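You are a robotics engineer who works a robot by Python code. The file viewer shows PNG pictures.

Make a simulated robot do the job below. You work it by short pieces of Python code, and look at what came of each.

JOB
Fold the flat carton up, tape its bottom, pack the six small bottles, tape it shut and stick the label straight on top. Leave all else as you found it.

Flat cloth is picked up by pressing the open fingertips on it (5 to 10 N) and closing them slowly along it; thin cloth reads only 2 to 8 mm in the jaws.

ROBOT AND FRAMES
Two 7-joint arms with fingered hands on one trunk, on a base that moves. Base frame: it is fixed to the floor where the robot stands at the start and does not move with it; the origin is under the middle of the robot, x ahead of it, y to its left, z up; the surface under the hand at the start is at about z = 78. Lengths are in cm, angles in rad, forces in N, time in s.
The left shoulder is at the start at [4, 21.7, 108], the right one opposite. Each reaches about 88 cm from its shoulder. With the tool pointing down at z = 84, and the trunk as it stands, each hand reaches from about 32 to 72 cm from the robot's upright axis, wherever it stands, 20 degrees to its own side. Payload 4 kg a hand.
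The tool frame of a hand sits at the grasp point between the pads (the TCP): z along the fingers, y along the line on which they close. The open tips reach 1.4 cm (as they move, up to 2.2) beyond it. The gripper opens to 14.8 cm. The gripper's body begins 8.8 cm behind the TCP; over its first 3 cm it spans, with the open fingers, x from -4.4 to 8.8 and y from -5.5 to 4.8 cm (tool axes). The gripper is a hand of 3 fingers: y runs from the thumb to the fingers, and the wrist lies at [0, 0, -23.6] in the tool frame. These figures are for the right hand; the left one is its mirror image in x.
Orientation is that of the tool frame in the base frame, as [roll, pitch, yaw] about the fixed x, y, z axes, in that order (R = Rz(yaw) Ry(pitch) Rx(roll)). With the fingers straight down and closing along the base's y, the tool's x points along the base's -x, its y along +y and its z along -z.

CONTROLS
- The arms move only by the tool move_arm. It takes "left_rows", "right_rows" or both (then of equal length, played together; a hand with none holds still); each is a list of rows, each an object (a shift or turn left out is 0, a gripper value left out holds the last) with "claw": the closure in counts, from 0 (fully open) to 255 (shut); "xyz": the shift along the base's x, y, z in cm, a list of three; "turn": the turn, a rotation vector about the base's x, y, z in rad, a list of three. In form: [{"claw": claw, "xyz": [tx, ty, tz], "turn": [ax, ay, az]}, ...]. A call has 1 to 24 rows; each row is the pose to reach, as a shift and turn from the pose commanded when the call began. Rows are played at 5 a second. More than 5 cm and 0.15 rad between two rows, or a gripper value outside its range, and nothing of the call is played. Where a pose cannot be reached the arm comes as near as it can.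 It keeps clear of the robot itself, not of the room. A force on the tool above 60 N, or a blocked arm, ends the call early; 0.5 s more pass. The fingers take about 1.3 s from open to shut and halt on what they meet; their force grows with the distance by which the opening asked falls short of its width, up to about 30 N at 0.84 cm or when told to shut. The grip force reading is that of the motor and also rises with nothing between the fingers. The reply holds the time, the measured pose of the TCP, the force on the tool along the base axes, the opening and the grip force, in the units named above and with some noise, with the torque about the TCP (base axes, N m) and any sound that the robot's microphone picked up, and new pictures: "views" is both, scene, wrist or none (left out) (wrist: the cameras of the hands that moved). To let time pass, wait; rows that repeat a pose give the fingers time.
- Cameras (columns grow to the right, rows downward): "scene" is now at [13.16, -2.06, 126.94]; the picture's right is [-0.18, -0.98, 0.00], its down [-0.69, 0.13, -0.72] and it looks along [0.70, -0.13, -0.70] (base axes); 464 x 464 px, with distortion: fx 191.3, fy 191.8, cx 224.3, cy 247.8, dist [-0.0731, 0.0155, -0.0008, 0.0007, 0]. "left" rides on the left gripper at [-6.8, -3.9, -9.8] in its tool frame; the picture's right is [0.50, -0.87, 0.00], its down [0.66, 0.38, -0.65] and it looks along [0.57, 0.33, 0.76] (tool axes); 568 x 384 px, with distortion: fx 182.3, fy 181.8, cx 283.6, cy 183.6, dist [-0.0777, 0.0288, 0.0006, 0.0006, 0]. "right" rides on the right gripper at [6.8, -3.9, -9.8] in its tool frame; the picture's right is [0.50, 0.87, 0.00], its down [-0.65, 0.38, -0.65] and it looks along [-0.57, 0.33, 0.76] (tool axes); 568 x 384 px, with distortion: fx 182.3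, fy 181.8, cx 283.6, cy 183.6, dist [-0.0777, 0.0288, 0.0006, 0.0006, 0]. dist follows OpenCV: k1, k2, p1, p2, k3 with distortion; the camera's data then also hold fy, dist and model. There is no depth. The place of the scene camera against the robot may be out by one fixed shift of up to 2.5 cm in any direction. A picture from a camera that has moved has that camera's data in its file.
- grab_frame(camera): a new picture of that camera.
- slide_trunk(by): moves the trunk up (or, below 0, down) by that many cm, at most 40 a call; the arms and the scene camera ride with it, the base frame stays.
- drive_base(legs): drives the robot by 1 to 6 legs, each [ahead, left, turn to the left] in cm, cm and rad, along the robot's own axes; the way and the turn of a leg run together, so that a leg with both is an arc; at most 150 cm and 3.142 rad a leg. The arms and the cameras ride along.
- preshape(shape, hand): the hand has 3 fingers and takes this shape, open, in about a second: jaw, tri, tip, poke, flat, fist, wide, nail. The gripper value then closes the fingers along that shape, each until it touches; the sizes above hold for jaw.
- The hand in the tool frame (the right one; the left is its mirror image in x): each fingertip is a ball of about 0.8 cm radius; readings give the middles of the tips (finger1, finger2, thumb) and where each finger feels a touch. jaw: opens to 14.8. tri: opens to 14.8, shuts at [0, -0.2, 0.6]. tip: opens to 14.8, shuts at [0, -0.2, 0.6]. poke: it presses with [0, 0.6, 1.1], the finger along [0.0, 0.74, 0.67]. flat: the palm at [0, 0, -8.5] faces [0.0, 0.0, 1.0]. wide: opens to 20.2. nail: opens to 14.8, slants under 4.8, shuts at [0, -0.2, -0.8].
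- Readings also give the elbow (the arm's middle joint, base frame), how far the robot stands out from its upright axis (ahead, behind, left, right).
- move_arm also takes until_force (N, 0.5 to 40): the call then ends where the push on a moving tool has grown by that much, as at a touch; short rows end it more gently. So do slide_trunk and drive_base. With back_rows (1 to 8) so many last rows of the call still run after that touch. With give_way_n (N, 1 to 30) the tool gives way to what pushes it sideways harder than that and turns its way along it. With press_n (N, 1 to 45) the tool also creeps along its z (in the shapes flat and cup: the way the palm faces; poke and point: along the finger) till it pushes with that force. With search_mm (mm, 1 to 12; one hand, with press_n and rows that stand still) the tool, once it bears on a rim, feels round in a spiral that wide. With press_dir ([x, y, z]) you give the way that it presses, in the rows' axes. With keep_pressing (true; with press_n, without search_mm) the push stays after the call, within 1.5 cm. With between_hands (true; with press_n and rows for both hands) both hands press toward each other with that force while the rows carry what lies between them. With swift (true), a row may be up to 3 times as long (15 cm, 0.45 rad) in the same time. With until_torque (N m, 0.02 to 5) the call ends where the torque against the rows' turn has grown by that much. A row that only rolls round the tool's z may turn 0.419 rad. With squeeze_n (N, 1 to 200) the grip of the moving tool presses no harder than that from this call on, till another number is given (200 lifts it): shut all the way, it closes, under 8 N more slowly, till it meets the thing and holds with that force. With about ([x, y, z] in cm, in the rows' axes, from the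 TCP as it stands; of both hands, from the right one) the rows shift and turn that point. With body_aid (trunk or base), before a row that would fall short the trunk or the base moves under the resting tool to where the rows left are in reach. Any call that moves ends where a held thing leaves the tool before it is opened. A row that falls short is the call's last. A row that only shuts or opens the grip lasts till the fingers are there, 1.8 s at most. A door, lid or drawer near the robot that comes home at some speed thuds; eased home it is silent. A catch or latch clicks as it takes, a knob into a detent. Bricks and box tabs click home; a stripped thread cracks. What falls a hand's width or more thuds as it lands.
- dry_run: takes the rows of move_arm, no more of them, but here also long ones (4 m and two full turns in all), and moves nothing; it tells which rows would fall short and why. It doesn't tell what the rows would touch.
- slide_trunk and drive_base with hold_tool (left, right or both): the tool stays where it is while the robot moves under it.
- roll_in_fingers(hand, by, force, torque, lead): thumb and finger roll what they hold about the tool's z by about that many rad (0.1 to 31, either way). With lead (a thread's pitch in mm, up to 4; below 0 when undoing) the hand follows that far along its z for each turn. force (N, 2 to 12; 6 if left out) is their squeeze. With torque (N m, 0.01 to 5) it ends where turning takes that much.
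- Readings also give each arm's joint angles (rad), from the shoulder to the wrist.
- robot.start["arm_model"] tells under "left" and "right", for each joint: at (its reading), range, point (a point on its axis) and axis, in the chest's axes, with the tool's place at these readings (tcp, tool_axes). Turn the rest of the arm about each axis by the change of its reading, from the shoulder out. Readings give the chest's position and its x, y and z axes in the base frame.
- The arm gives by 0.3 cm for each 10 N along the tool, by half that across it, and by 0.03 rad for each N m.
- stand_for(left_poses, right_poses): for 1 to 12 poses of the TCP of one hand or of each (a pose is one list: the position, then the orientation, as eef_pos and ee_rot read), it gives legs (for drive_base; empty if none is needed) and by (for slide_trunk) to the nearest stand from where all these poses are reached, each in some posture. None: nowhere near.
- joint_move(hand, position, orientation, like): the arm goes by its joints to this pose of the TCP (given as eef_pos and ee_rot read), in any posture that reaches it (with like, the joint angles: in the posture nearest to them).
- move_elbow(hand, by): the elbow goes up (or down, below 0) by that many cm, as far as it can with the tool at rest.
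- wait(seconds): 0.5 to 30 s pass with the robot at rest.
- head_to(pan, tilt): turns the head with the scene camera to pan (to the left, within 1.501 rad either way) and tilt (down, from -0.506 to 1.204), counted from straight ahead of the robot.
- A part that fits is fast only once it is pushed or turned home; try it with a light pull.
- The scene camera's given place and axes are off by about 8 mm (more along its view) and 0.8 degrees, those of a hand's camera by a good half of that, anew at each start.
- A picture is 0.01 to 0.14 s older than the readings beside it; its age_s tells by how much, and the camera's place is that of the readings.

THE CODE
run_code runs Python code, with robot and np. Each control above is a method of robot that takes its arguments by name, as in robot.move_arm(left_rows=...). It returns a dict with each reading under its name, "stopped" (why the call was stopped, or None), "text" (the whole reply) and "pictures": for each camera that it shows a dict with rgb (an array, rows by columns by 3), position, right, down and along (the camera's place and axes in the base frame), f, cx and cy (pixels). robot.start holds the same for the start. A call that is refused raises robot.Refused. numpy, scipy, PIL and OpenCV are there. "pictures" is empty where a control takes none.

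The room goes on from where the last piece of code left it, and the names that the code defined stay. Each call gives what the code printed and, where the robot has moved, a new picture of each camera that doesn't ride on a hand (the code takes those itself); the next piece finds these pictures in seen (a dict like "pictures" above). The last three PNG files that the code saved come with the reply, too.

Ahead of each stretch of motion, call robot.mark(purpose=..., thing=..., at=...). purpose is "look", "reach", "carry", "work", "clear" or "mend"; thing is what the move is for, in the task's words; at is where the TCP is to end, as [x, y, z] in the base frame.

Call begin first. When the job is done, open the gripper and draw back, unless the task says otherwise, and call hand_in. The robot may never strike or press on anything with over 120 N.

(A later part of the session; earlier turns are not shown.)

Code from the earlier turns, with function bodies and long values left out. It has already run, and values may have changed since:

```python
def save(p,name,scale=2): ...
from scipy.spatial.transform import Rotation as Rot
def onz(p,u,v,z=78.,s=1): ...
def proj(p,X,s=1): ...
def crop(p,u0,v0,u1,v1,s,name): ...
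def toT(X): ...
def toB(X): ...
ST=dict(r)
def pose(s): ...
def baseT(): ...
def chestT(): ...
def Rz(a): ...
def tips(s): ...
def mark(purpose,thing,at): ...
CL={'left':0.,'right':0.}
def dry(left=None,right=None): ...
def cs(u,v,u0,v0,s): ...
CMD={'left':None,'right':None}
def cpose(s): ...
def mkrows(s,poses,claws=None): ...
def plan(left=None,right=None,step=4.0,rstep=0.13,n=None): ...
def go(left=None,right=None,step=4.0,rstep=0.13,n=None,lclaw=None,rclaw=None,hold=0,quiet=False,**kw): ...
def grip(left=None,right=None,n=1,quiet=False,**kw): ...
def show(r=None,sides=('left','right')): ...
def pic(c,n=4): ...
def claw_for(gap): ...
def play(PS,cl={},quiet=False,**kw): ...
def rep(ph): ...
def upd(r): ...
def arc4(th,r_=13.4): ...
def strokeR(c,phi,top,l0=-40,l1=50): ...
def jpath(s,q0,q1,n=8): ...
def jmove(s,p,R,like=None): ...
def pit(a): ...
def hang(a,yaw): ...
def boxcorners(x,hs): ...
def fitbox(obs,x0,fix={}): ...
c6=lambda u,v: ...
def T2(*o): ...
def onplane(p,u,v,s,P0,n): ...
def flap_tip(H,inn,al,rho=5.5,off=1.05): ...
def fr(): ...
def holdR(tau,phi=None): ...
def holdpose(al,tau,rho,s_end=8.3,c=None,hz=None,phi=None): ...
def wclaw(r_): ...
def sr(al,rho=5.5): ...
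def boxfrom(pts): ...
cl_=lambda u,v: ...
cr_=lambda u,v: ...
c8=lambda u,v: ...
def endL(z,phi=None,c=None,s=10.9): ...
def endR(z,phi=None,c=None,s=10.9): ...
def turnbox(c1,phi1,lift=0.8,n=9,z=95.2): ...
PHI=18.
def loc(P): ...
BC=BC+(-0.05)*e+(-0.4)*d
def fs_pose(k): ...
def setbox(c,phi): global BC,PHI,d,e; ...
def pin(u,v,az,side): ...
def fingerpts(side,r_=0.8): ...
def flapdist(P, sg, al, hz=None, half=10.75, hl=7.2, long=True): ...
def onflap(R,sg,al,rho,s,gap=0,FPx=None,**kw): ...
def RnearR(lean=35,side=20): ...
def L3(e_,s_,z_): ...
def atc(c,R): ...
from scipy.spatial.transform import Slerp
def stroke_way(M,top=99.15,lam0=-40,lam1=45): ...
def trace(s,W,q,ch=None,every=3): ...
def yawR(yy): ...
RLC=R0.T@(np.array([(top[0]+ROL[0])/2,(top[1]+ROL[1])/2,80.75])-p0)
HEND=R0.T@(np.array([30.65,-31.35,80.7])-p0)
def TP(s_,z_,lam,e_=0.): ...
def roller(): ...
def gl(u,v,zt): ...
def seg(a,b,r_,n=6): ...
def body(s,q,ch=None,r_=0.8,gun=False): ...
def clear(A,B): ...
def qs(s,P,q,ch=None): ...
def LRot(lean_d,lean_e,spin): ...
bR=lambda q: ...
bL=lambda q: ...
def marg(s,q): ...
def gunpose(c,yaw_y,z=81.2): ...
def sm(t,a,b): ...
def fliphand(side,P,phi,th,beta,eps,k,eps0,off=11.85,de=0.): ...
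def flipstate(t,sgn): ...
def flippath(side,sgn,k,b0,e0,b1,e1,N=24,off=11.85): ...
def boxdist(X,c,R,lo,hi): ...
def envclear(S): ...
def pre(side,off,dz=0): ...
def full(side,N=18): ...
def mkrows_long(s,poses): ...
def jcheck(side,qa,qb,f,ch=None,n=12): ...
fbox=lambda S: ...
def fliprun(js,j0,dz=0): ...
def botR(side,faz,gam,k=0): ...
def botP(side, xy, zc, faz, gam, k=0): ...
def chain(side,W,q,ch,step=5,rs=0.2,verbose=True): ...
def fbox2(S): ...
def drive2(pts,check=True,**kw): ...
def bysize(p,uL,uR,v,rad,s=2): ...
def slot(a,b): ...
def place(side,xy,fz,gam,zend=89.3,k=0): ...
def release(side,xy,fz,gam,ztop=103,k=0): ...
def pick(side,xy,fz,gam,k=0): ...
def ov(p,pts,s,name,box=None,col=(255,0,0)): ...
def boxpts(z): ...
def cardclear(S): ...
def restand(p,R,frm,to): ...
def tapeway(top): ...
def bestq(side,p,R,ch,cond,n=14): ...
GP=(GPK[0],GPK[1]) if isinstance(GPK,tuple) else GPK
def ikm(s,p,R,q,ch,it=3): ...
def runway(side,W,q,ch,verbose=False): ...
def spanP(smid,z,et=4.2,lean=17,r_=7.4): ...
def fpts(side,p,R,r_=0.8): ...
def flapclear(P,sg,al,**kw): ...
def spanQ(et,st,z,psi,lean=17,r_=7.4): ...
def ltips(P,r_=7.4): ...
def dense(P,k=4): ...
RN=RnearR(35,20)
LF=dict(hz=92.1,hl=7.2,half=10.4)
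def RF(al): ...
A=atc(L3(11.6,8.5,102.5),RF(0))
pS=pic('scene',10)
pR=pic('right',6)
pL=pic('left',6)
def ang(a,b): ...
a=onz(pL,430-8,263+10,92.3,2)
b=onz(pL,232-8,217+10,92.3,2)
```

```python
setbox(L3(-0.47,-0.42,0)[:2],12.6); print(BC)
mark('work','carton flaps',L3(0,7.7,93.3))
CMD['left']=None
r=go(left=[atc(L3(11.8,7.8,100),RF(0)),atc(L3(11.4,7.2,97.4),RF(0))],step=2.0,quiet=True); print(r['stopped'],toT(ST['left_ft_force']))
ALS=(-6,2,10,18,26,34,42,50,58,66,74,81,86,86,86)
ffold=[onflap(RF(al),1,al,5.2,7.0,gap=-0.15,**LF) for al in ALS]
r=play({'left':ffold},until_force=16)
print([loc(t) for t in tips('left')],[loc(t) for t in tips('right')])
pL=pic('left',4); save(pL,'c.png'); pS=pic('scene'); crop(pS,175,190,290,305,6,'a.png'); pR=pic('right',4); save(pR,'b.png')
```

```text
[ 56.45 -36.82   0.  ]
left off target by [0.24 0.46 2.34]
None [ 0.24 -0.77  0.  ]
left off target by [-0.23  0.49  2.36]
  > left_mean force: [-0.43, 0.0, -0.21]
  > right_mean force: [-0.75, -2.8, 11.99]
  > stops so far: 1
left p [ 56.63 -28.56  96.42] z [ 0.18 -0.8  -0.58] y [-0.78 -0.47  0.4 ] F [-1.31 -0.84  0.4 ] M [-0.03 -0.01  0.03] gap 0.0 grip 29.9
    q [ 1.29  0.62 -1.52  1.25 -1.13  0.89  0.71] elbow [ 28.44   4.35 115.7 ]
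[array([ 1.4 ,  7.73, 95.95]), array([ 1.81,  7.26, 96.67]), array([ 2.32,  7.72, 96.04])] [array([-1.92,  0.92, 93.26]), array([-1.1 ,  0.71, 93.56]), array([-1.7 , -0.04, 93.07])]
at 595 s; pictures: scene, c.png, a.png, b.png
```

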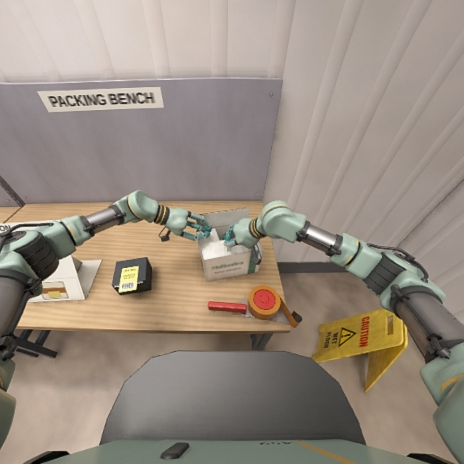

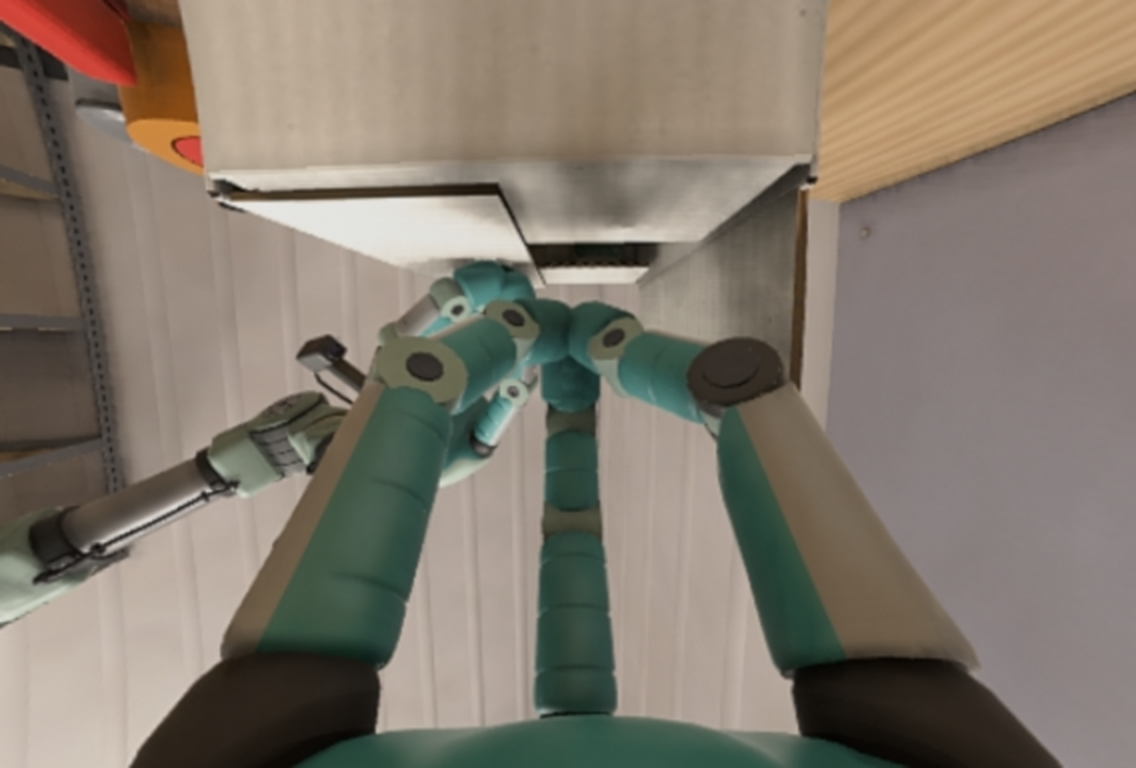

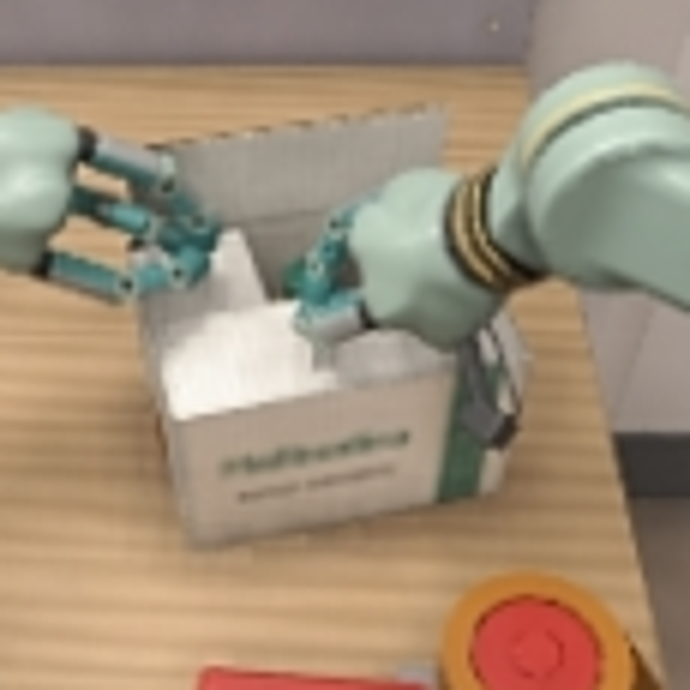

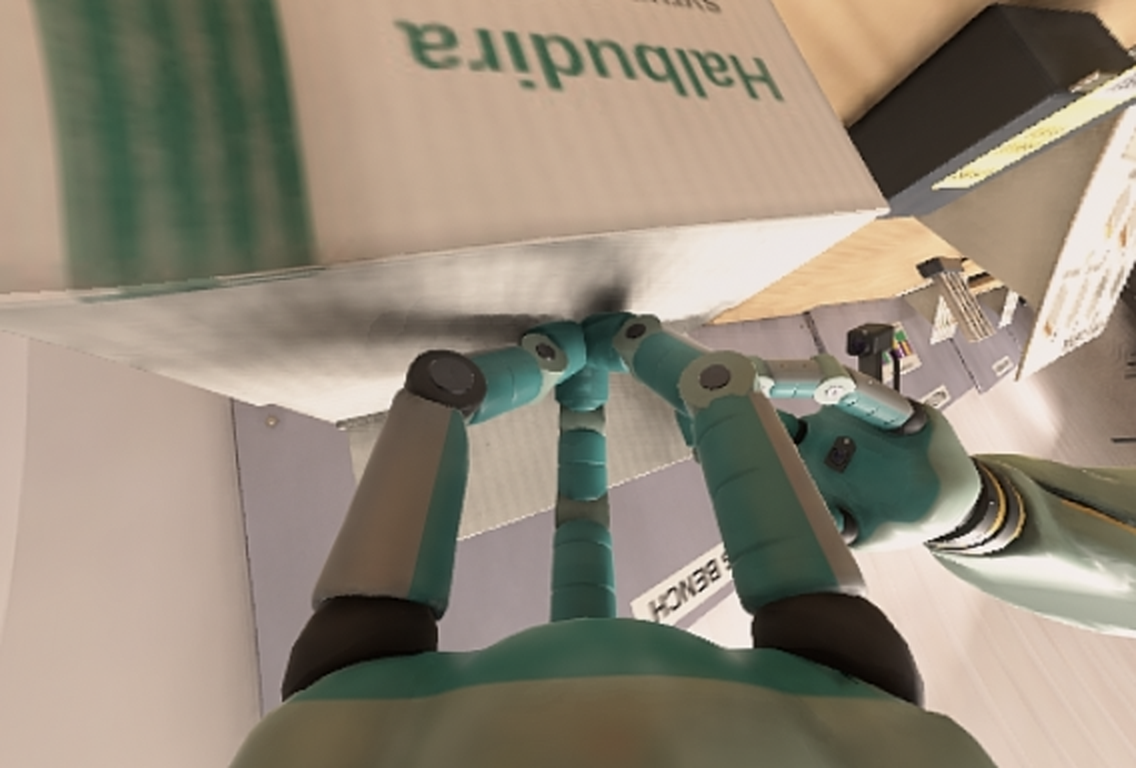

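```python
def play(PS,cl={},quiet=False,**kw):
    N=len(list(PS.values())[0])
    nch=int(np.ceil(N/24)); ch=int(np.ceil(N/nch))
    for i0 in range(0,N,ch):
        a={s+'_rows':mkrows(s,PS[s][i0:i0+ch],cl[s][i0:i0+ch] if s in cl else None) for s in PS}
        r=upd(robot.move_arm(**a,**kw)); short=any(w in r['text'] for w in ('fell short','fall short','out of reach','as far as the arm can'))
        for s in PS:
            tgt=PS[s][i0:i0+ch][-1]
            if r['stopped'] or 'press_n' in kw or 'give_way_n' in kw or short: CMD[s]=None
            else: CMD[s]=(np.array(tgt[0]),tgt[1])
            err=np.linalg.norm(pose(s)[0]-tgt[0])
            if err>0.7 and not r['stopped']: print(s,'off target by',pose(s)[0]-tgt[0])
        if r['stopped'] or short: break
    if not quiet or r['stopped'] or short: show(r,list(PS))
    r['short']=short
    return r
print([k for k in ST if 'reach' in k])
def RF(al): return LRot(55,9*max(0,1-max(al,0)/45),-30*max(0,1-max(al,0)/75))
CMD['left']=None
ALS=(-7,2,10,18,26,34,42,50,58,66,74,81,86,86,86)
ffold=[onflap(RF(al),1,al,5.0,6.8,gap=-0.15,**LF) for al in ALS]
for al,(p,R) in zip(ALS,ffold): print(al,loc(p+R@[0,0,.6]),(p-23.6*R[:,2]).round(1))
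W2=[atc(L3(4.5,8,101.3),RF(40)),atc(L3(10.8,7.8,101.5),RF(0)),atc(L3(11.7,7.2,99.5),RF(0)),atc(L3(11.6,6.8,96.9),RF(0))]
PS,N=plan(left=W2,step=2.4)
print([float(flapclear(fpts('left',p,R,0.55),1,-9,**LF)) for p,R in PS['left']])
dry(left=W2+ffold[::3]);
```

```text
['right hand out of reach, approached as far as the arm can', 'left hand out of reach, approached as far as the arm can']
-7 [10.57  6.8  96.72] [ 58.8  -9.  110.4]
2 [ 9.32  6.8  97.18] [ 57.7  -9.3 110.9]
10 [ 8.83  6.8  97.47] [ 57.6  -9.3 111.2]
18 [ 8.22  6.8  97.69] [ 57.4  -9.3 111.5]
26 [ 7.49  6.8  97.8 ] [ 57.   -9.4 111.7]
34 [ 6.68  6.8  97.78] [ 56.6  -9.5 111.6]
42 [ 5.79  6.8  97.56] [ 56.1  -9.6 111.4]
50 [ 4.9   6.8  97.14] [ 55.4  -9.8 111. ]
58 [ 4.06  6.8  96.51] [ 54.6 -10.  110.4]
66 [ 3.38  6.8  95.81] [ 53.9 -10.1 109.7]
74 [ 2.83  6.8  95.  ] [ 53.4 -10.2 108.9]
81 [ 2.48  6.8  94.25] [ 53.1 -10.3 108.1]
86 [ 2.3   6.8  93.71] [ 52.9 -10.3 107.6]
86 [ 2.3   6.8  93.71] [ 52.9 -10.3 107.6]
86 [ 2.3   6.8  93.71] [ 52.9 -10.3 107.6]
[2.44, 2.51, 2.84, 2.3, 1.65, 2.05, 2.18, 1.68]
every row is in reach
left fingertips at the last pose, as now bent (base frame): [[61.8, -16.8, 93.5], [62.5, -17.0, 94.2], [62.7, -16.4, 93.6]]
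at 595 s; pictures: scene
```

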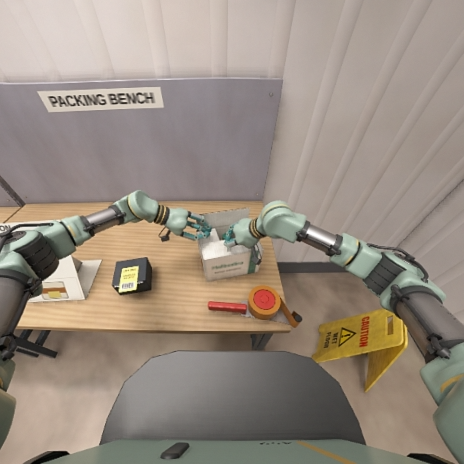

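```python
mark('mend','carton flaps',W2[-1][0])
W2=[atc(L3(4.0,8,101.8),RF(40)),atc(L3(10.8,7.8,102.0),RF(0)),atc(L3(11.7,7.2,100),RF(0)),atc(L3(11.6,6.8,96.9),RF(0))]
r=go(left=W2,step=2.2)
print([loc(t) for t in tips('left')])
pL=pic('left',2); save(pL,'c.png')
```

```text
> stops so far: 1
left p [ 66.3  -27.3   97.11] z [ 0.27 -0.78 -0.56] y [-0.96 -0.22 -0.15] F [-0.05 -0.71  0.7 ] M [ 0.01 -0.05  0.03] gap 0.0 grip 29.8
    q [ 1.31  0.34 -1.39  0.59 -1.15  1.19 -0.3 ] elbow [ 32.53  -4.56 115.51]
[array([11.4 ,  7.  , 96.38]), array([11.21,  6.49, 97.15]), array([12.08,  6.74, 96.95])]
at 598 s; pictures: scene, c.png
```

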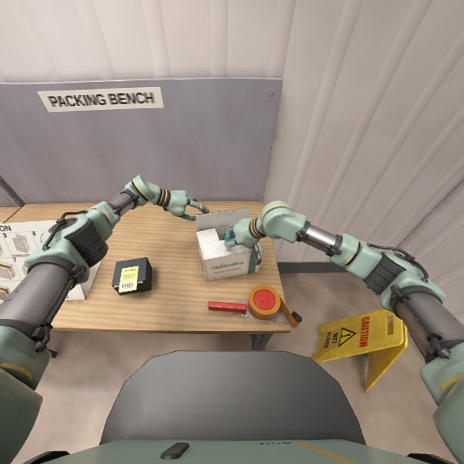

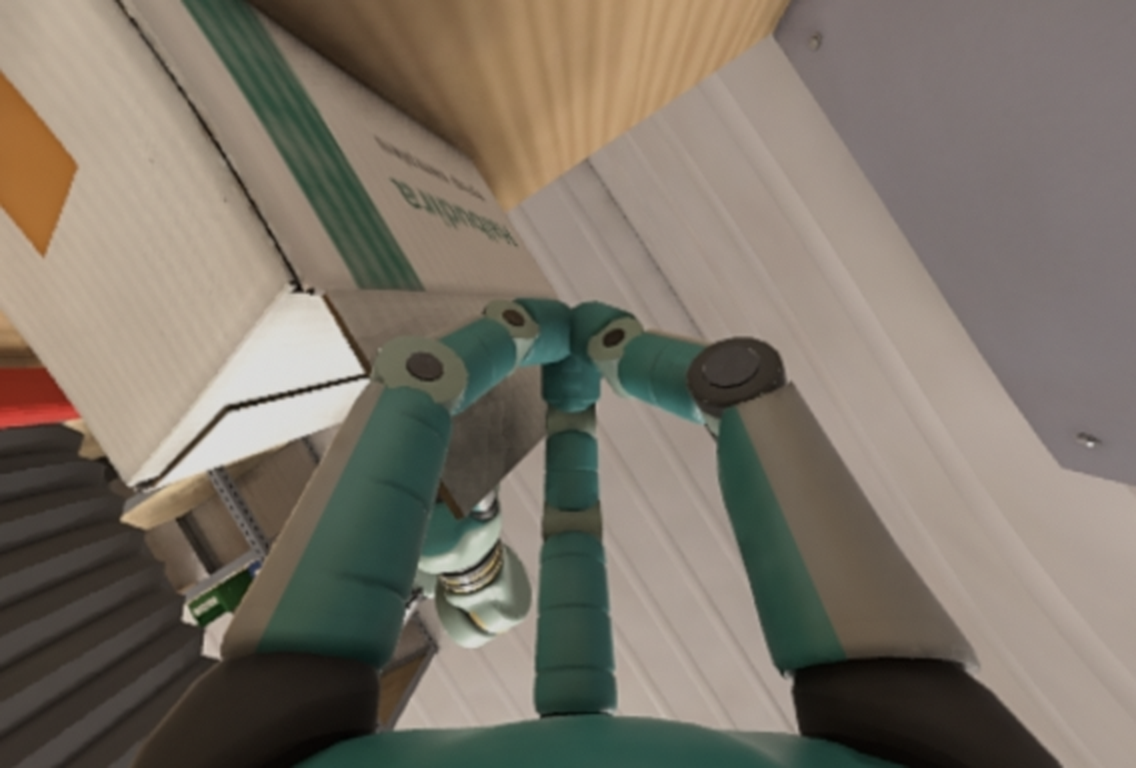

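```python
mark('work','carton flaps',L3(0,7.7,93.3))
r=play({'left':ffold},until_force=15)
print([loc(t) for t in tips('left')],[loc(t) for t in tips('right')])
pL=pic('left',4); save(pL,'c.png'); pS=pic('scene'); crop(pS,175,190,290,305,6,'a.png'); pR=pic('right',4); save(pR,'b.png')
```

```text
> left_mean force: [1.0, 0.87, 3.38]
  > left_touch: [[-2.66, 0.94, -0.35], -, -]
  > right_mean force: [0.2, -2.49, 12.15]
  > stops so far: 1
left p [ 57.36 -29.25  94.2 ] z [ 0.18 -0.8  -0.57] y [-0.78 -0.47  0.42] F [1.6 1.7 3.8] M [ 0.02  0.08 -0.01] gap 0.0 grip 29.6
    q [ 1.25  0.57 -1.49  1.17 -1.12  0.91  0.65] elbow [ 28.84   2.99 114.31]
[array([ 1.96,  6.89, 93.74]), array([ 2.38,  6.43, 94.46]), array([ 2.88,  6.88, 93.82])] [array([-1.91,  0.88, 93.38]), array([-1.09,  0.67, 93.66]), array([-1.68, -0.07, 93.18])]
at 603 s; pictures: scene, c.png, a.png, b.png
```

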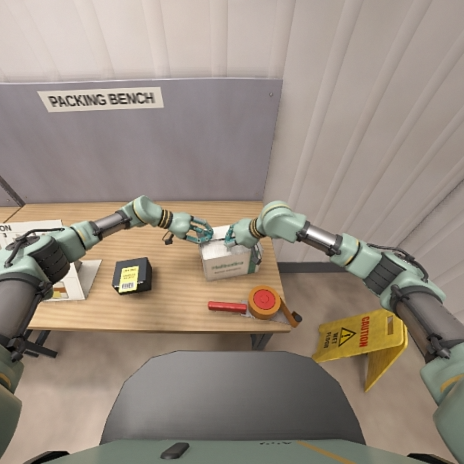

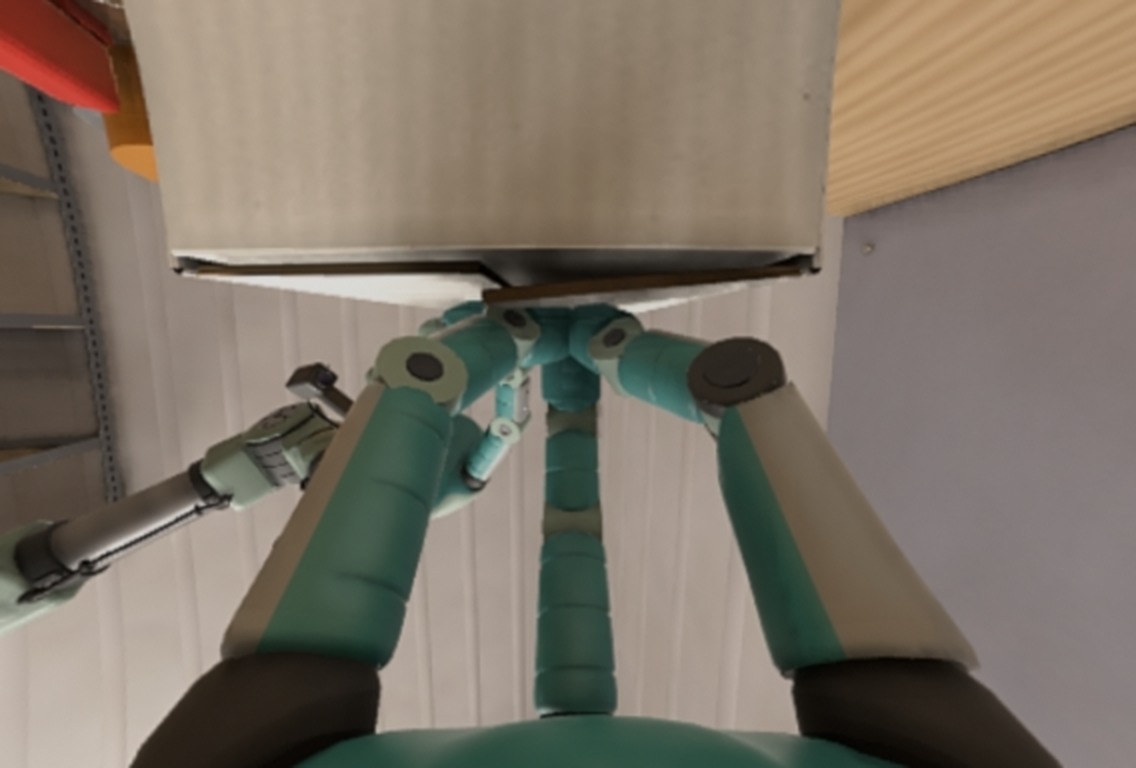

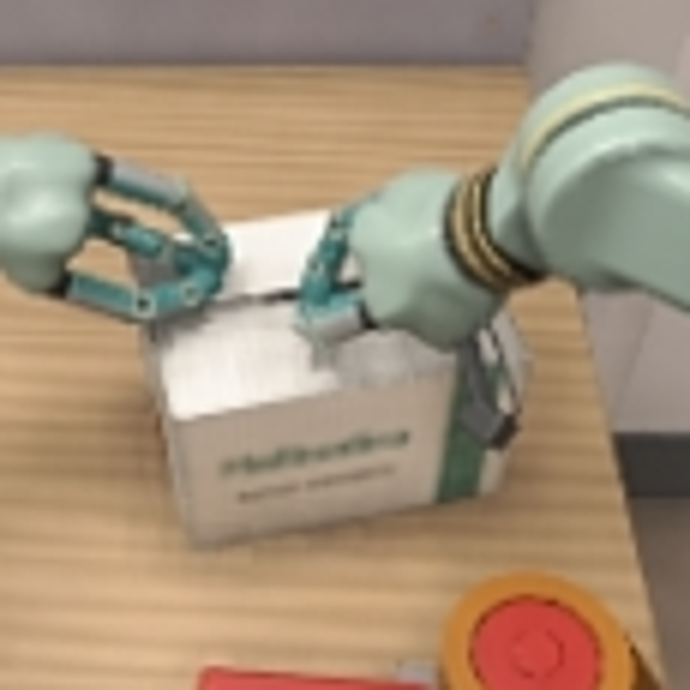

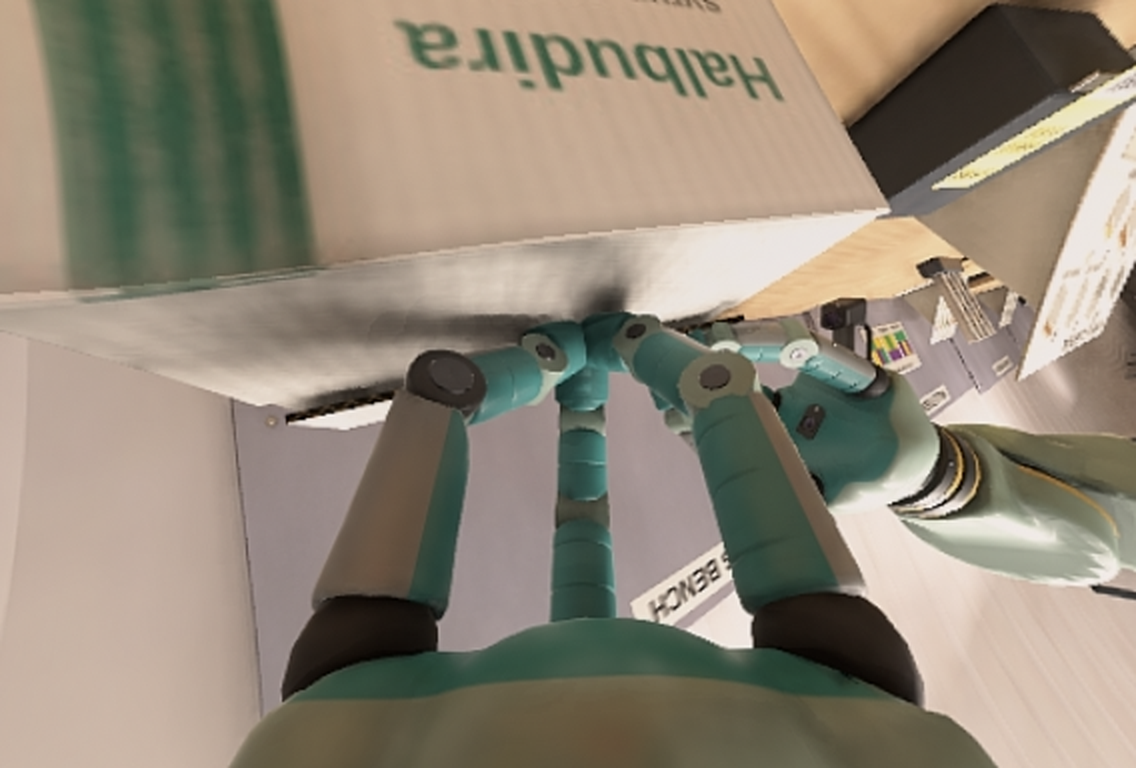

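```python
RH=holdR(55)
r=play({'left':[atc(L3(*x),RH) for x in [(2.2,6.9,93.35),(1.8,7.0,93.15),(1.3,7.2,93.1),(0.8,7.4,93.05),(0.3,7.6,93.05),(0.3,7.6,93.05),(0.3,7.6,93.05)]]})
print([loc(t) for t in tips('left')])
DN=[float(x) for x in toB(np.array([0,0,-1.]))]
CMD['left']=None
r=upd(robot.move_arm(left_rows=[{}]*6,press_n=16,press_dir=DN,keep_pressing=True)); show(r)
print([loc(t) for t in tips('left')],[loc(t) for t in tips('right')])
pL=pic('left',4); save(pL,'c.png')
```

```text
> left_mean force: [1.26, 0.43, 3.6]
  > right_mean force: [0.31, -2.98, 11.9]
  > stops so far: 1
left p [ 55.18 -28.94  93.63] z [ 0.18 -0.8  -0.57] y [-0.78 -0.47  0.41] F [ 0.2  -0.96  4.4 ] M [-0.07 -0.03  0.03] gap 0.0 grip 29.9
    q [ 1.22  0.63 -1.5   1.29 -1.14  0.84  0.71] elbow [ 27.62   4.85 113.49]
[array([-0.1 ,  7.68, 93.17]), array([ 0.31,  7.22, 93.89]), array([ 0.82,  7.67, 93.26])]
  > left_mean force: [1.28, 0.47, 11.9]
  > right_mean force: [1.18, -1.74, 11.09]
  > stops so far: 1
left p [ 55.12 -28.87  93.36] z [ 0.18 -0.81 -0.56] y [-0.78 -0.46  0.41] F [ 1.   -0.12 15.8 ] M [-0.08 -0.01  0.01] gap 0.0 grip 29.9
    q [ 1.22  0.62 -1.49  1.27 -1.13  0.84  0.69] elbow [ 27.52   4.45 113.35]
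right p [ 54.61 -37.07  93.69] z [ 0.42  0.49 -0.76] y [-0.01  0.85  0.53] F [ 1.09 -1.57 11.3 ] M [ 0.03 -0.04 -0.01] gap 0.0 grip 30.3
    q [ 1.1   0.46 -1.24  1.63  1.32 -1.18 -0.03] elbow [ 28.43 -71.51 109.46]
[array([-0.26,  7.74, 92.93]), array([ 0.29,  7.18, 93.69]), array([ 0.81,  7.78, 92.97])] [array([-1.92,  0.89, 93.38]), array([-1.1 ,  0.67, 93.67]), array([-1.69, -0.07, 93.18])]
at 606 s; pictures: scene, c.png
```

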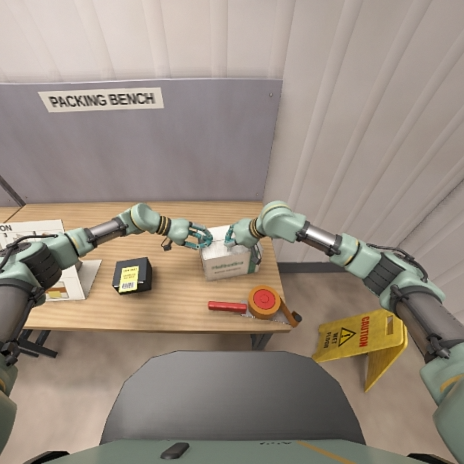

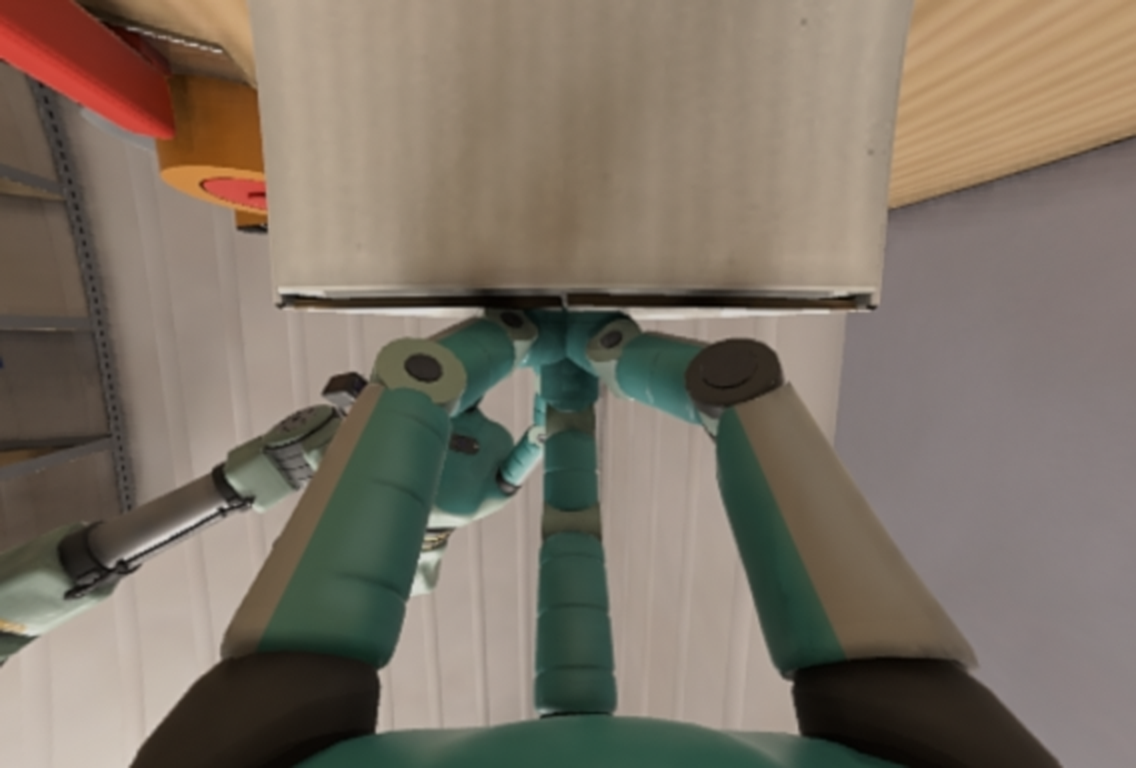

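```python
pS=pic('scene',10); crop(pS,195,275,315,335,8,'a.png')
print(loc(GP[0]),'cam',loc(GP[0]+GP[1]@np.array([7.6,-4.4,-11])),'roller',(GP[0]+GP[1]@RLC).round(1),'handle end',(GP[0]+GP[1]@HEND).round(1))
print((proj(pS,[[37.5,-48.6,83.6],GP[0]+GP[1]@RLC+[0,0,2.6],GP[0]+GP[1]@HEND+[0,0,1.2]],8)-np.array([195,275])*8).round(0))
top=92.15; TW=tapeway(top)
via=(np.array([44,-58,98.]),Slerp([0,1],Rot.from_matrix([GP[1],TW[0][1]]))(0.5).as_matrix())
WG=[atc(L3(-2.5,-0.5,97),RN),(np.array([46,-46,101.]),yawR(150)),(GP[0]+[0,0,12],yawR(-120)),(GP[0]+[0,0,6],GP[1]),GP]
qq,o=runway('right',[pose('right')]+WG+[(GP[0]+[0,0,9],GP[1]),via]+TW,np.array(ST['right_joint angles']),None,verbose=True)
print(baseT(),chestT()[0])
```

```text
[-21.    -7.43  81.22] cam [-12.26  -6.49  92.22] roller [ 30.2 -59.1  80.8] handle end [ 35.3 -29.7  80.7]
[[544. 176.]
 [825. 341.]
 [102. 240.]]
    0 [-2.81 -0.73 97.46] [ 1.16  0.5  -1.23  1.68  1.42 -1.25  0.  ] elb [ 29. -73. 112.] 0.84
    1 [-12.2   -6.68 101.  ] [ 1.54  0.43 -1.51  1.59  2.2  -1.98 -0.81] elb [ 32. -70. 123.] 0.67
    2 [-21.    -7.43  93.22] [ 1.28  0.58 -1.43  1.95  2.01 -2.02 -2.17] elb [ 29. -75. 115.] 0.56
    3 [-21.    -7.43  87.22] [ 1.1   0.56 -1.37  1.89  1.85 -2.01 -2.57] elb [ 27. -74. 110.] 0.44
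    4 [-21.    -7.43  81.22] [ 0.95  0.53 -1.33  1.8   1.67 -1.95 -2.69] elb [ 25. -73. 106.] 0.32
    5 [-21.    -7.43  90.22] [ 1.15  0.56 -1.35  1.93  1.94 -2.08 -2.51] elb [ 27. -75. 112.] 0.38
    6 [-16.77 -17.96  98.  ] [ 0.75  1.06 -0.9   2.25  1.13 -1.24 -2.68] elb [ 12. -88. 111.] 0.26
    7 [ -9.45 -22.22 101.76] [ 0.24  0.78 -0.53  2.04 -0.26 -0.6  -2.05] elb [  7. -82.  98.] 0.26
    8 [ -0.45 -22.73  97.16] [ 0.38  0.52 -0.48  1.62 -0.25 -0.31 -1.84] elb [ 12. -75.  95.] 0.57
    9 [ -0.45 -19.58  97.16] [ 0.37  0.47 -0.5   1.67 -0.27 -0.39 -1.83] elb [ 12. -73.  94.] 0.85
    10 [ -0.45 -19.58 101.46] [ 0.44  0.54 -0.56  1.77 -0.14 -0.53 -1.79] elb [ 14. -75.  96.] 0.74
    11 [ -0.45 -17.65 102.89] [ 0.48  0.54 -0.61  1.82 -0.13 -0.64 -1.82] elb [ 15. -75.  97.] 0.69
    12 [ -0.45  -2.62 105.16] [ 0.64  0.34 -0.95  1.91 -0.22 -1.11 -2.07] elb [ 20. -68.  97.] 0.6
    13 [ -0.45  18.13 102.21] [ 0.87 -0.07 -1.46  1.54 -0.22 -1.56 -2.34] elb [ 25. -52. 101.] 0.33
    14 [ -0.45  18.91 101.58] [ 0.86 -0.09 -1.47  1.51 -0.23 -1.55 -2.27] elb [ 25. -51. 101.] 0.31
    15 [-0.45 16.41 98.05] [ 0.81 -0.03 -1.47  1.49 -0.33 -1.47 -2.01] elb [ 24. -53.  99.] 0.34
    16 [-0.45 11.65 99.15] [ 0.76  0.09 -1.37  1.62 -0.36 -1.39 -1.74] elb [ 23. -58.  98.] 0.41
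    17 [-0.45 17.1  99.58] [ 0.81 -0.05 -1.44  1.51 -0.31 -1.48 -1.88] elb [ 24. -53.  99.] 0.35
    18 [ -0.45  22.85 100.64] [ 0.89 -0.2  -1.55  1.37 -0.21 -1.59 -2.14] elb [ 25. -48. 102.] 0.21
[ -6.1  -35.94  -0.01] [ -5.8  -35.79 124.06]
at 606 s; pictures: a.png
```

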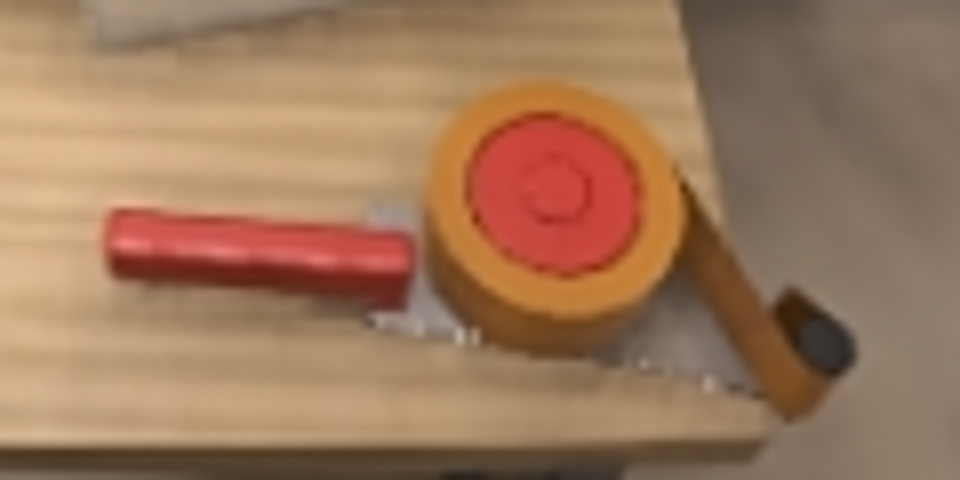

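```python
mark('reach','tape gun',GP[0])
CMD['right']=None
WG=[atc(L3(-2.3,0,96.5),RN),(np.array([47,-45,101.]),yawR(150)),(GP[0]+[0,0,13],yawR(-125)),(GP[0]+[0,0,7],GP[1])]
PS,N=plan(right=WG,step=3.0,rstep=0.14)
cl=[255+(10-255)*np.clip((i-4)/10,0,1) for i in range(N)]; CL['right']=10
print(N); dry(right=WG)
r=play(PS,{'right':cl}); show(None,['left'])
pR=pic('right'); pL=pic('left'); save(pL,'c.png')
ov(pR,[[37.5,-48.6,83.6],GP[0]+GP[1]@RLC+[0,0,2.6]],2,'b.png')
```

```text
25
every row is in reach
right fingertips at the last pose, as now bent (base frame): [[47.5, -39.9, 86.9], [46.6, -40.0, 86.8], [47.0, -39.1, 87.0]]
right off target by [-0.12  0.07 -0.69]
right off target by [-0.15 -0.09 -0.77]
  > left_touch: [[-2.56, 1.04, -0.32], -, -]
  > stops so far: 1
right p [ 37.42 -48.74  87.45] z [ 0.    0.01 -1.  ] y [-0.2  -0.98 -0.01] F [-0.21  0.45  0.1 ] M [ 0.02 -0.01  0.04] gap 14.29 grip 0.1
    q [ 0.98  0.54 -1.2   1.93  1.89 -2.2  -2.49] elbow [ 25.65 -74.08 107.2 ]
left p [ 55.16 -28.87  93.33] z [ 0.18 -0.81 -0.56] y [-0.78 -0.46  0.41] F [ 1.41 -0.1  16.3 ] M [-0.11 -0.02  0.  ] gap 0.0 grip 29.4
    q [ 1.21  0.62 -1.49  1.27 -1.13  0.84  0.69] elbow [ 27.69   4.73 113.38]
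at 613 s; pictures: scene, c.png, b.png
```

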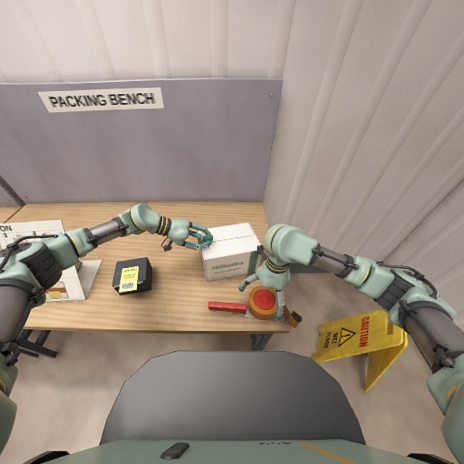

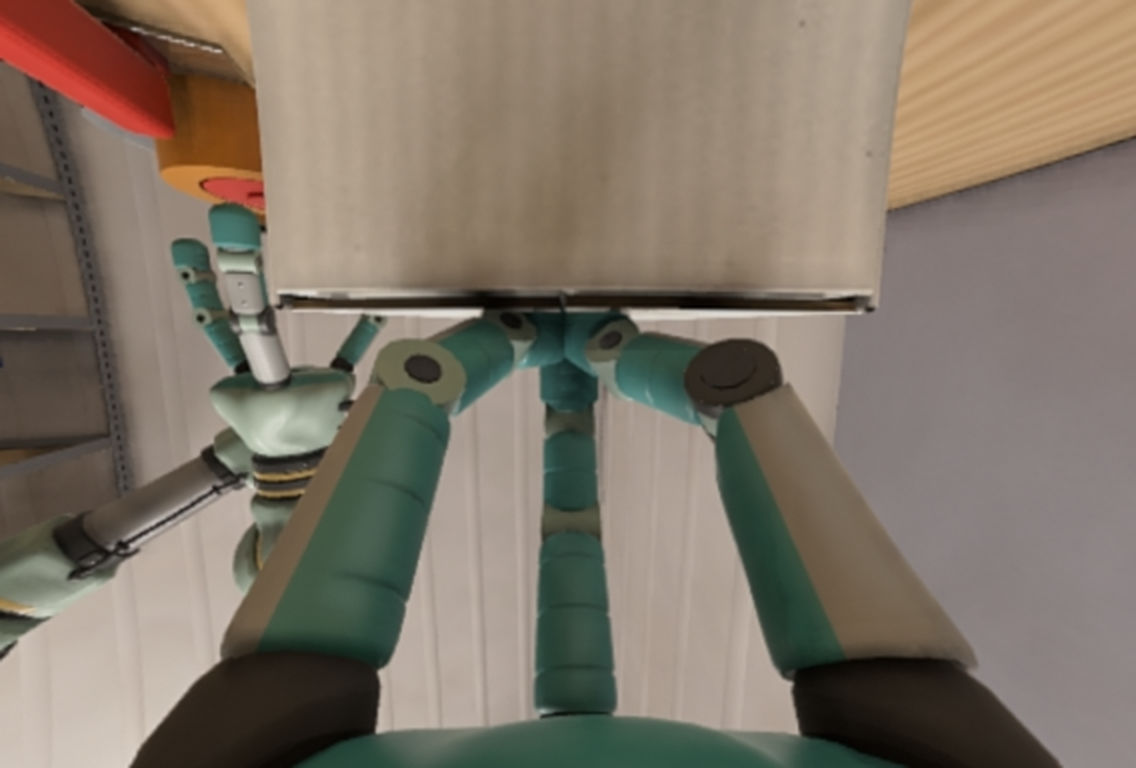

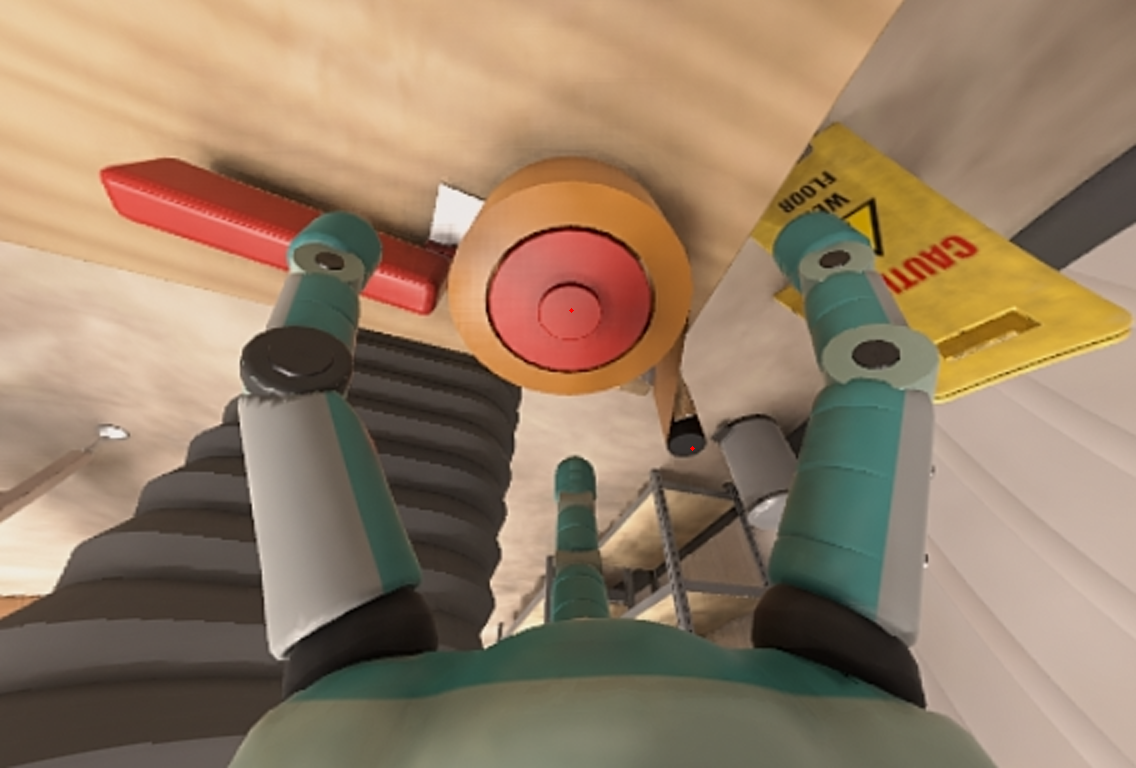

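```python
CMD['right']=None
r=go(right=[GP],step=2.2,quiet=True); print(pose('right')[0]-GP[0],r['stopped'])
p,R=cpose('right')
r=play({'right':[(p,R)]*3},{'right':[claw_for(12),claw_for(10.5),claw_for(9)]},quiet=True,squeeze_n=200)
r=grip(right=255,n=2); print(ST['right_fingertips'])
pR=pic('right'); ov(pR,[pose('right')[0]+pose('right')[1]@(RLC+[0,0,-2.6])],2,'b.png'); print(proj(pR,[pose('right')[0]+pose('right')[1]@(RLC+[0,0,-2.6])],2))
```

```text
[ 0.06  0.15 -0.01] None
  > left_mean force: [0.49, 0.28, 16.12]
  > left_touch: [[-2.57, 0.98, -0.32], -, -]
  > right_mean force: [-0.09, 0.19, -0.13]
  > right_touch: [[4.37, 2.57, 0.8], [-4.71, 2.69, 0.72], [0.05, -5.45, 0.56]]
  > stops so far: 1
right p [ 37.64 -48.49  81.17] z [ 0.01 -0.   -1.  ] y [-0.2  -0.98  0.  ] F [0.07 0.8  0.4 ] M [-0.11 -0.01  0.  ] gap 10.24 grip 30.0
    q [ 0.82  0.49 -1.15  1.82  1.68 -2.15 -2.64] elbow [ 23.22 -72.35 102.19]
[[4.9, 2.65, 0.74], [-5.09, 2.92, 0.67], [0.01, -5.9, 0.68]]
[[723.25 547.68]]
at 617 s; pictures: scene, b.png
```

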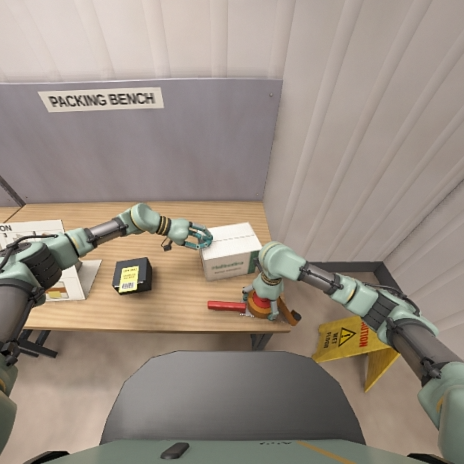

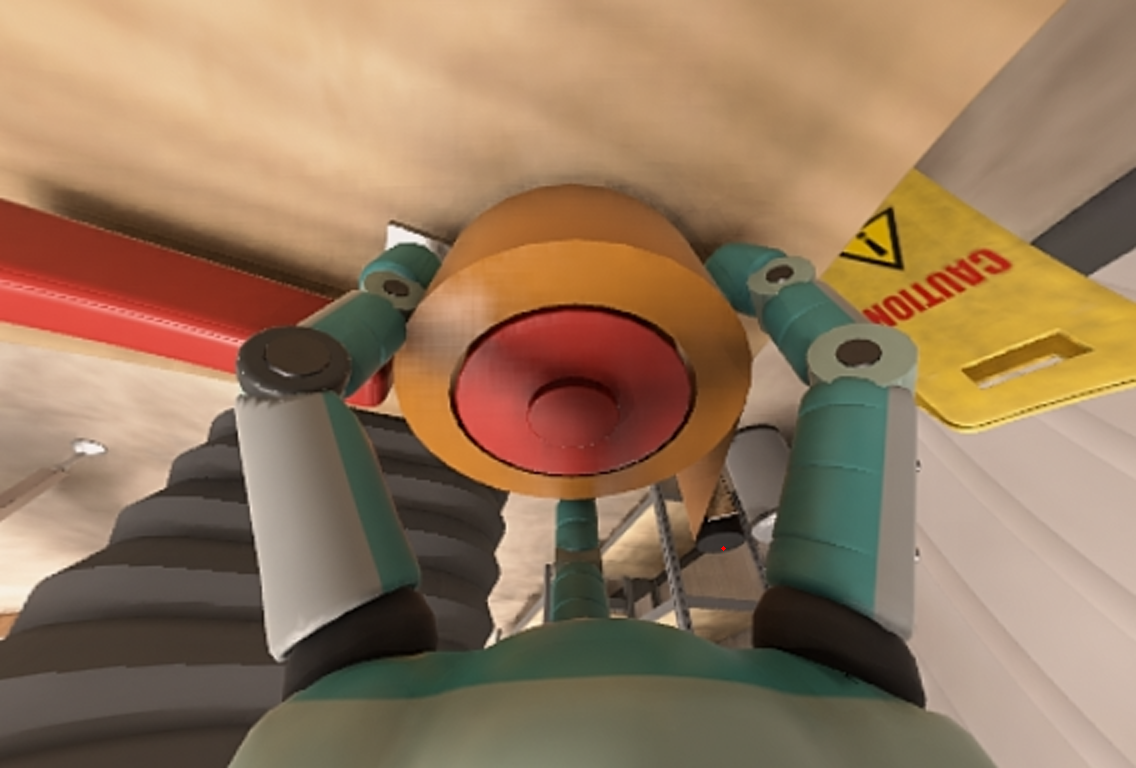

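```python
pS=pic('scene',10); crop(pS,190,210,270,290,11,'a.png')
def boxclear(S,m=0): X,r_=S; return float((boxdist(X,np.array([*BC[:2],78]),Rz(PHI),np.array([-7.35,-11,0]),np.array([7.35,11,14.2]))-r_).min())
CMD['right']=None
W=[(GP[0]+[0,0,9],GP[1]),via,TW[0],TP(-14.8,top-4.8,-40)]
PS,N=plan(right=W,step=4); Q=qs('right',PS['right'],np.array(ST['right_joint angles']))
print([round(boxclear(bR(q)),1) for q in Q]); print([round(float(envclear(bR(q))),1) for q in Q])
dry(right=W);
```

```text
[3.5, 6.5, 6.7, 6.0, 5.6, 5.9, 6.8, 7.7, 8.8, 8.9, 8.4, 8.1, 7.7, 7.6, 7.1, 6.3, 4.7, 3.4, 2.1, 1.0]
[3.9, 7.8, 8.7, 9.0, 9.0, 9.0, 9.0, 9.0, 9.0, 9.0, 9.0, 9.0, 9.0, 7.3, 7.7, 8.3, 7.5, 7.0, 6.7, 6.5]
every row is in reach
right fingertips at the last pose, as now bent (base frame): [[74.6, -48.3, 93.2], [70.5, -39.6, 95.8], [73.7, -46.3, 102.8]]
at 617 s; pictures: scene, a.png
```

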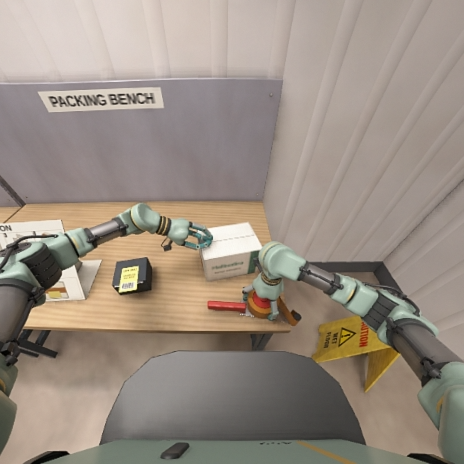

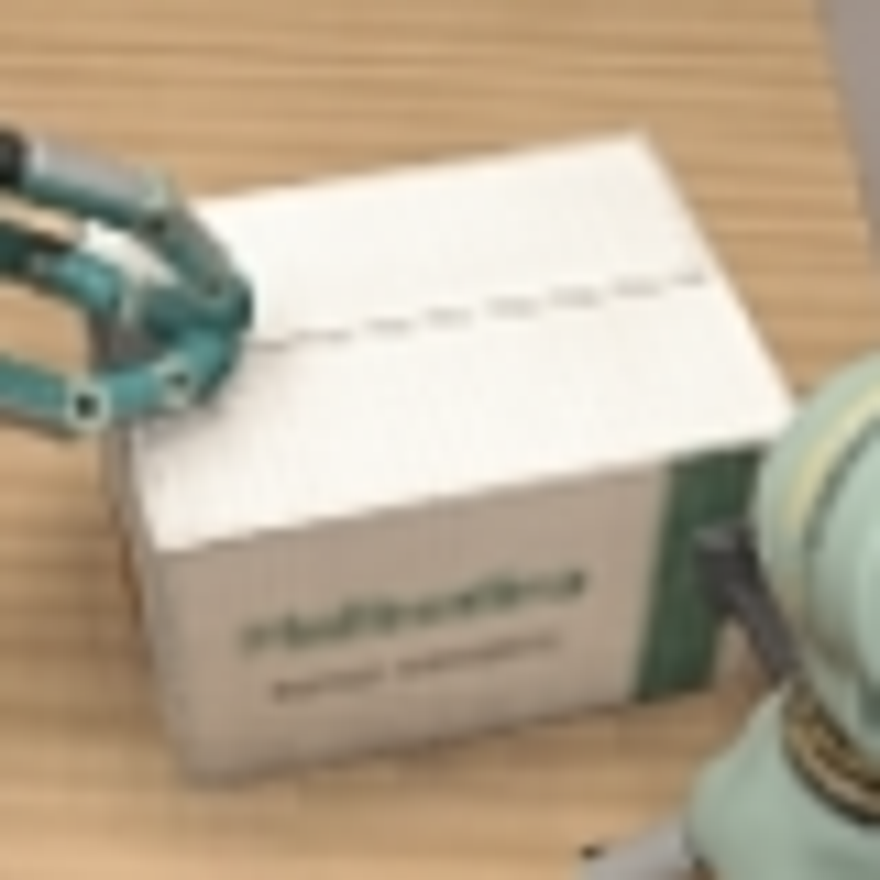

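```python
for nm,uv in [('seamR',(718,277)),('seamL',(262,346)),('FR',(640,131)),('NL',(162,552)),('FL',(78,222)),('near edge',(760,443))]:
    print(nm,loc(onz(pS,*cs(*uv,190,210,11)[:2],92.15,1)))
mark('carry','tape gun',W[-1][0])
r=go(right=W,step=4,hold=2); print(roller()); show(None,['left'])
pR=pic('right'); 
ov(pR,[pose('right')[0]+pose('right')[1]@(RLC+[0,0,-2.6]),L3(0,-10.85,92.15),L3(-7.35,-11.2,92.15),L3(7.35,-10.5,92.15),L3(-7.35,-11.2,78.05),L3(7.35,-10.5,78.05),L3(0,10.85,92.15)],2,'b.png')
pS=pic('scene'); crop(pS,180,190,310,320,6,'a.png')
```

```text
seamR [  0.05 -10.47  92.15]
seamL [ 0.19  5.49 92.15]
FR [  7.93 -10.1   92.15]
NL [-7.68 10.06 92.15]
FL [ 7.49 10.76 92.15]
near edge [-7.43 -9.38 92.15]
  > left_mean force: [-0.19, 0.88, 16.54]
  > left_touch: [[-2.57, 0.96, -0.29], -, -]
  > right_mean force: [1.33, 0.3, -4.53]
  > right_touch: [[4.44, 2.71, 0.7], [-4.73, 2.75, 0.7], [0.05, -5.32, 0.64]]
  > stops so far: 1
right p [ 61.11 -59.49  97.1 ] z [ 0.98  0.22 -0.  ] y [-0.06  0.28 -0.96] F [-0.5 -0.4 -4.5] M [-0.03  0.03 -0.02] gap 10.23 grip 30.1
    q [ 0.32  0.43 -0.31  1.65  0.2  -0.3  -2.4 ] elbow [ 10.94 -71.79  93.18]
[  0.03 -14.91  87.3 ]
left p [ 55.17 -28.88  93.32] z [ 0.18 -0.81 -0.56] y [-0.78 -0.46  0.41] F [ 0.83  1.46 15.8 ] M [-0.11  0.    0.  ] gap 0.0 grip 29.7
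    q [ 1.22  0.63 -1.5   1.28 -1.13  0.85  0.69] elbow [ 27.69   4.53 113.58]
at 621 s; pictures: scene, b.png, a.png
```

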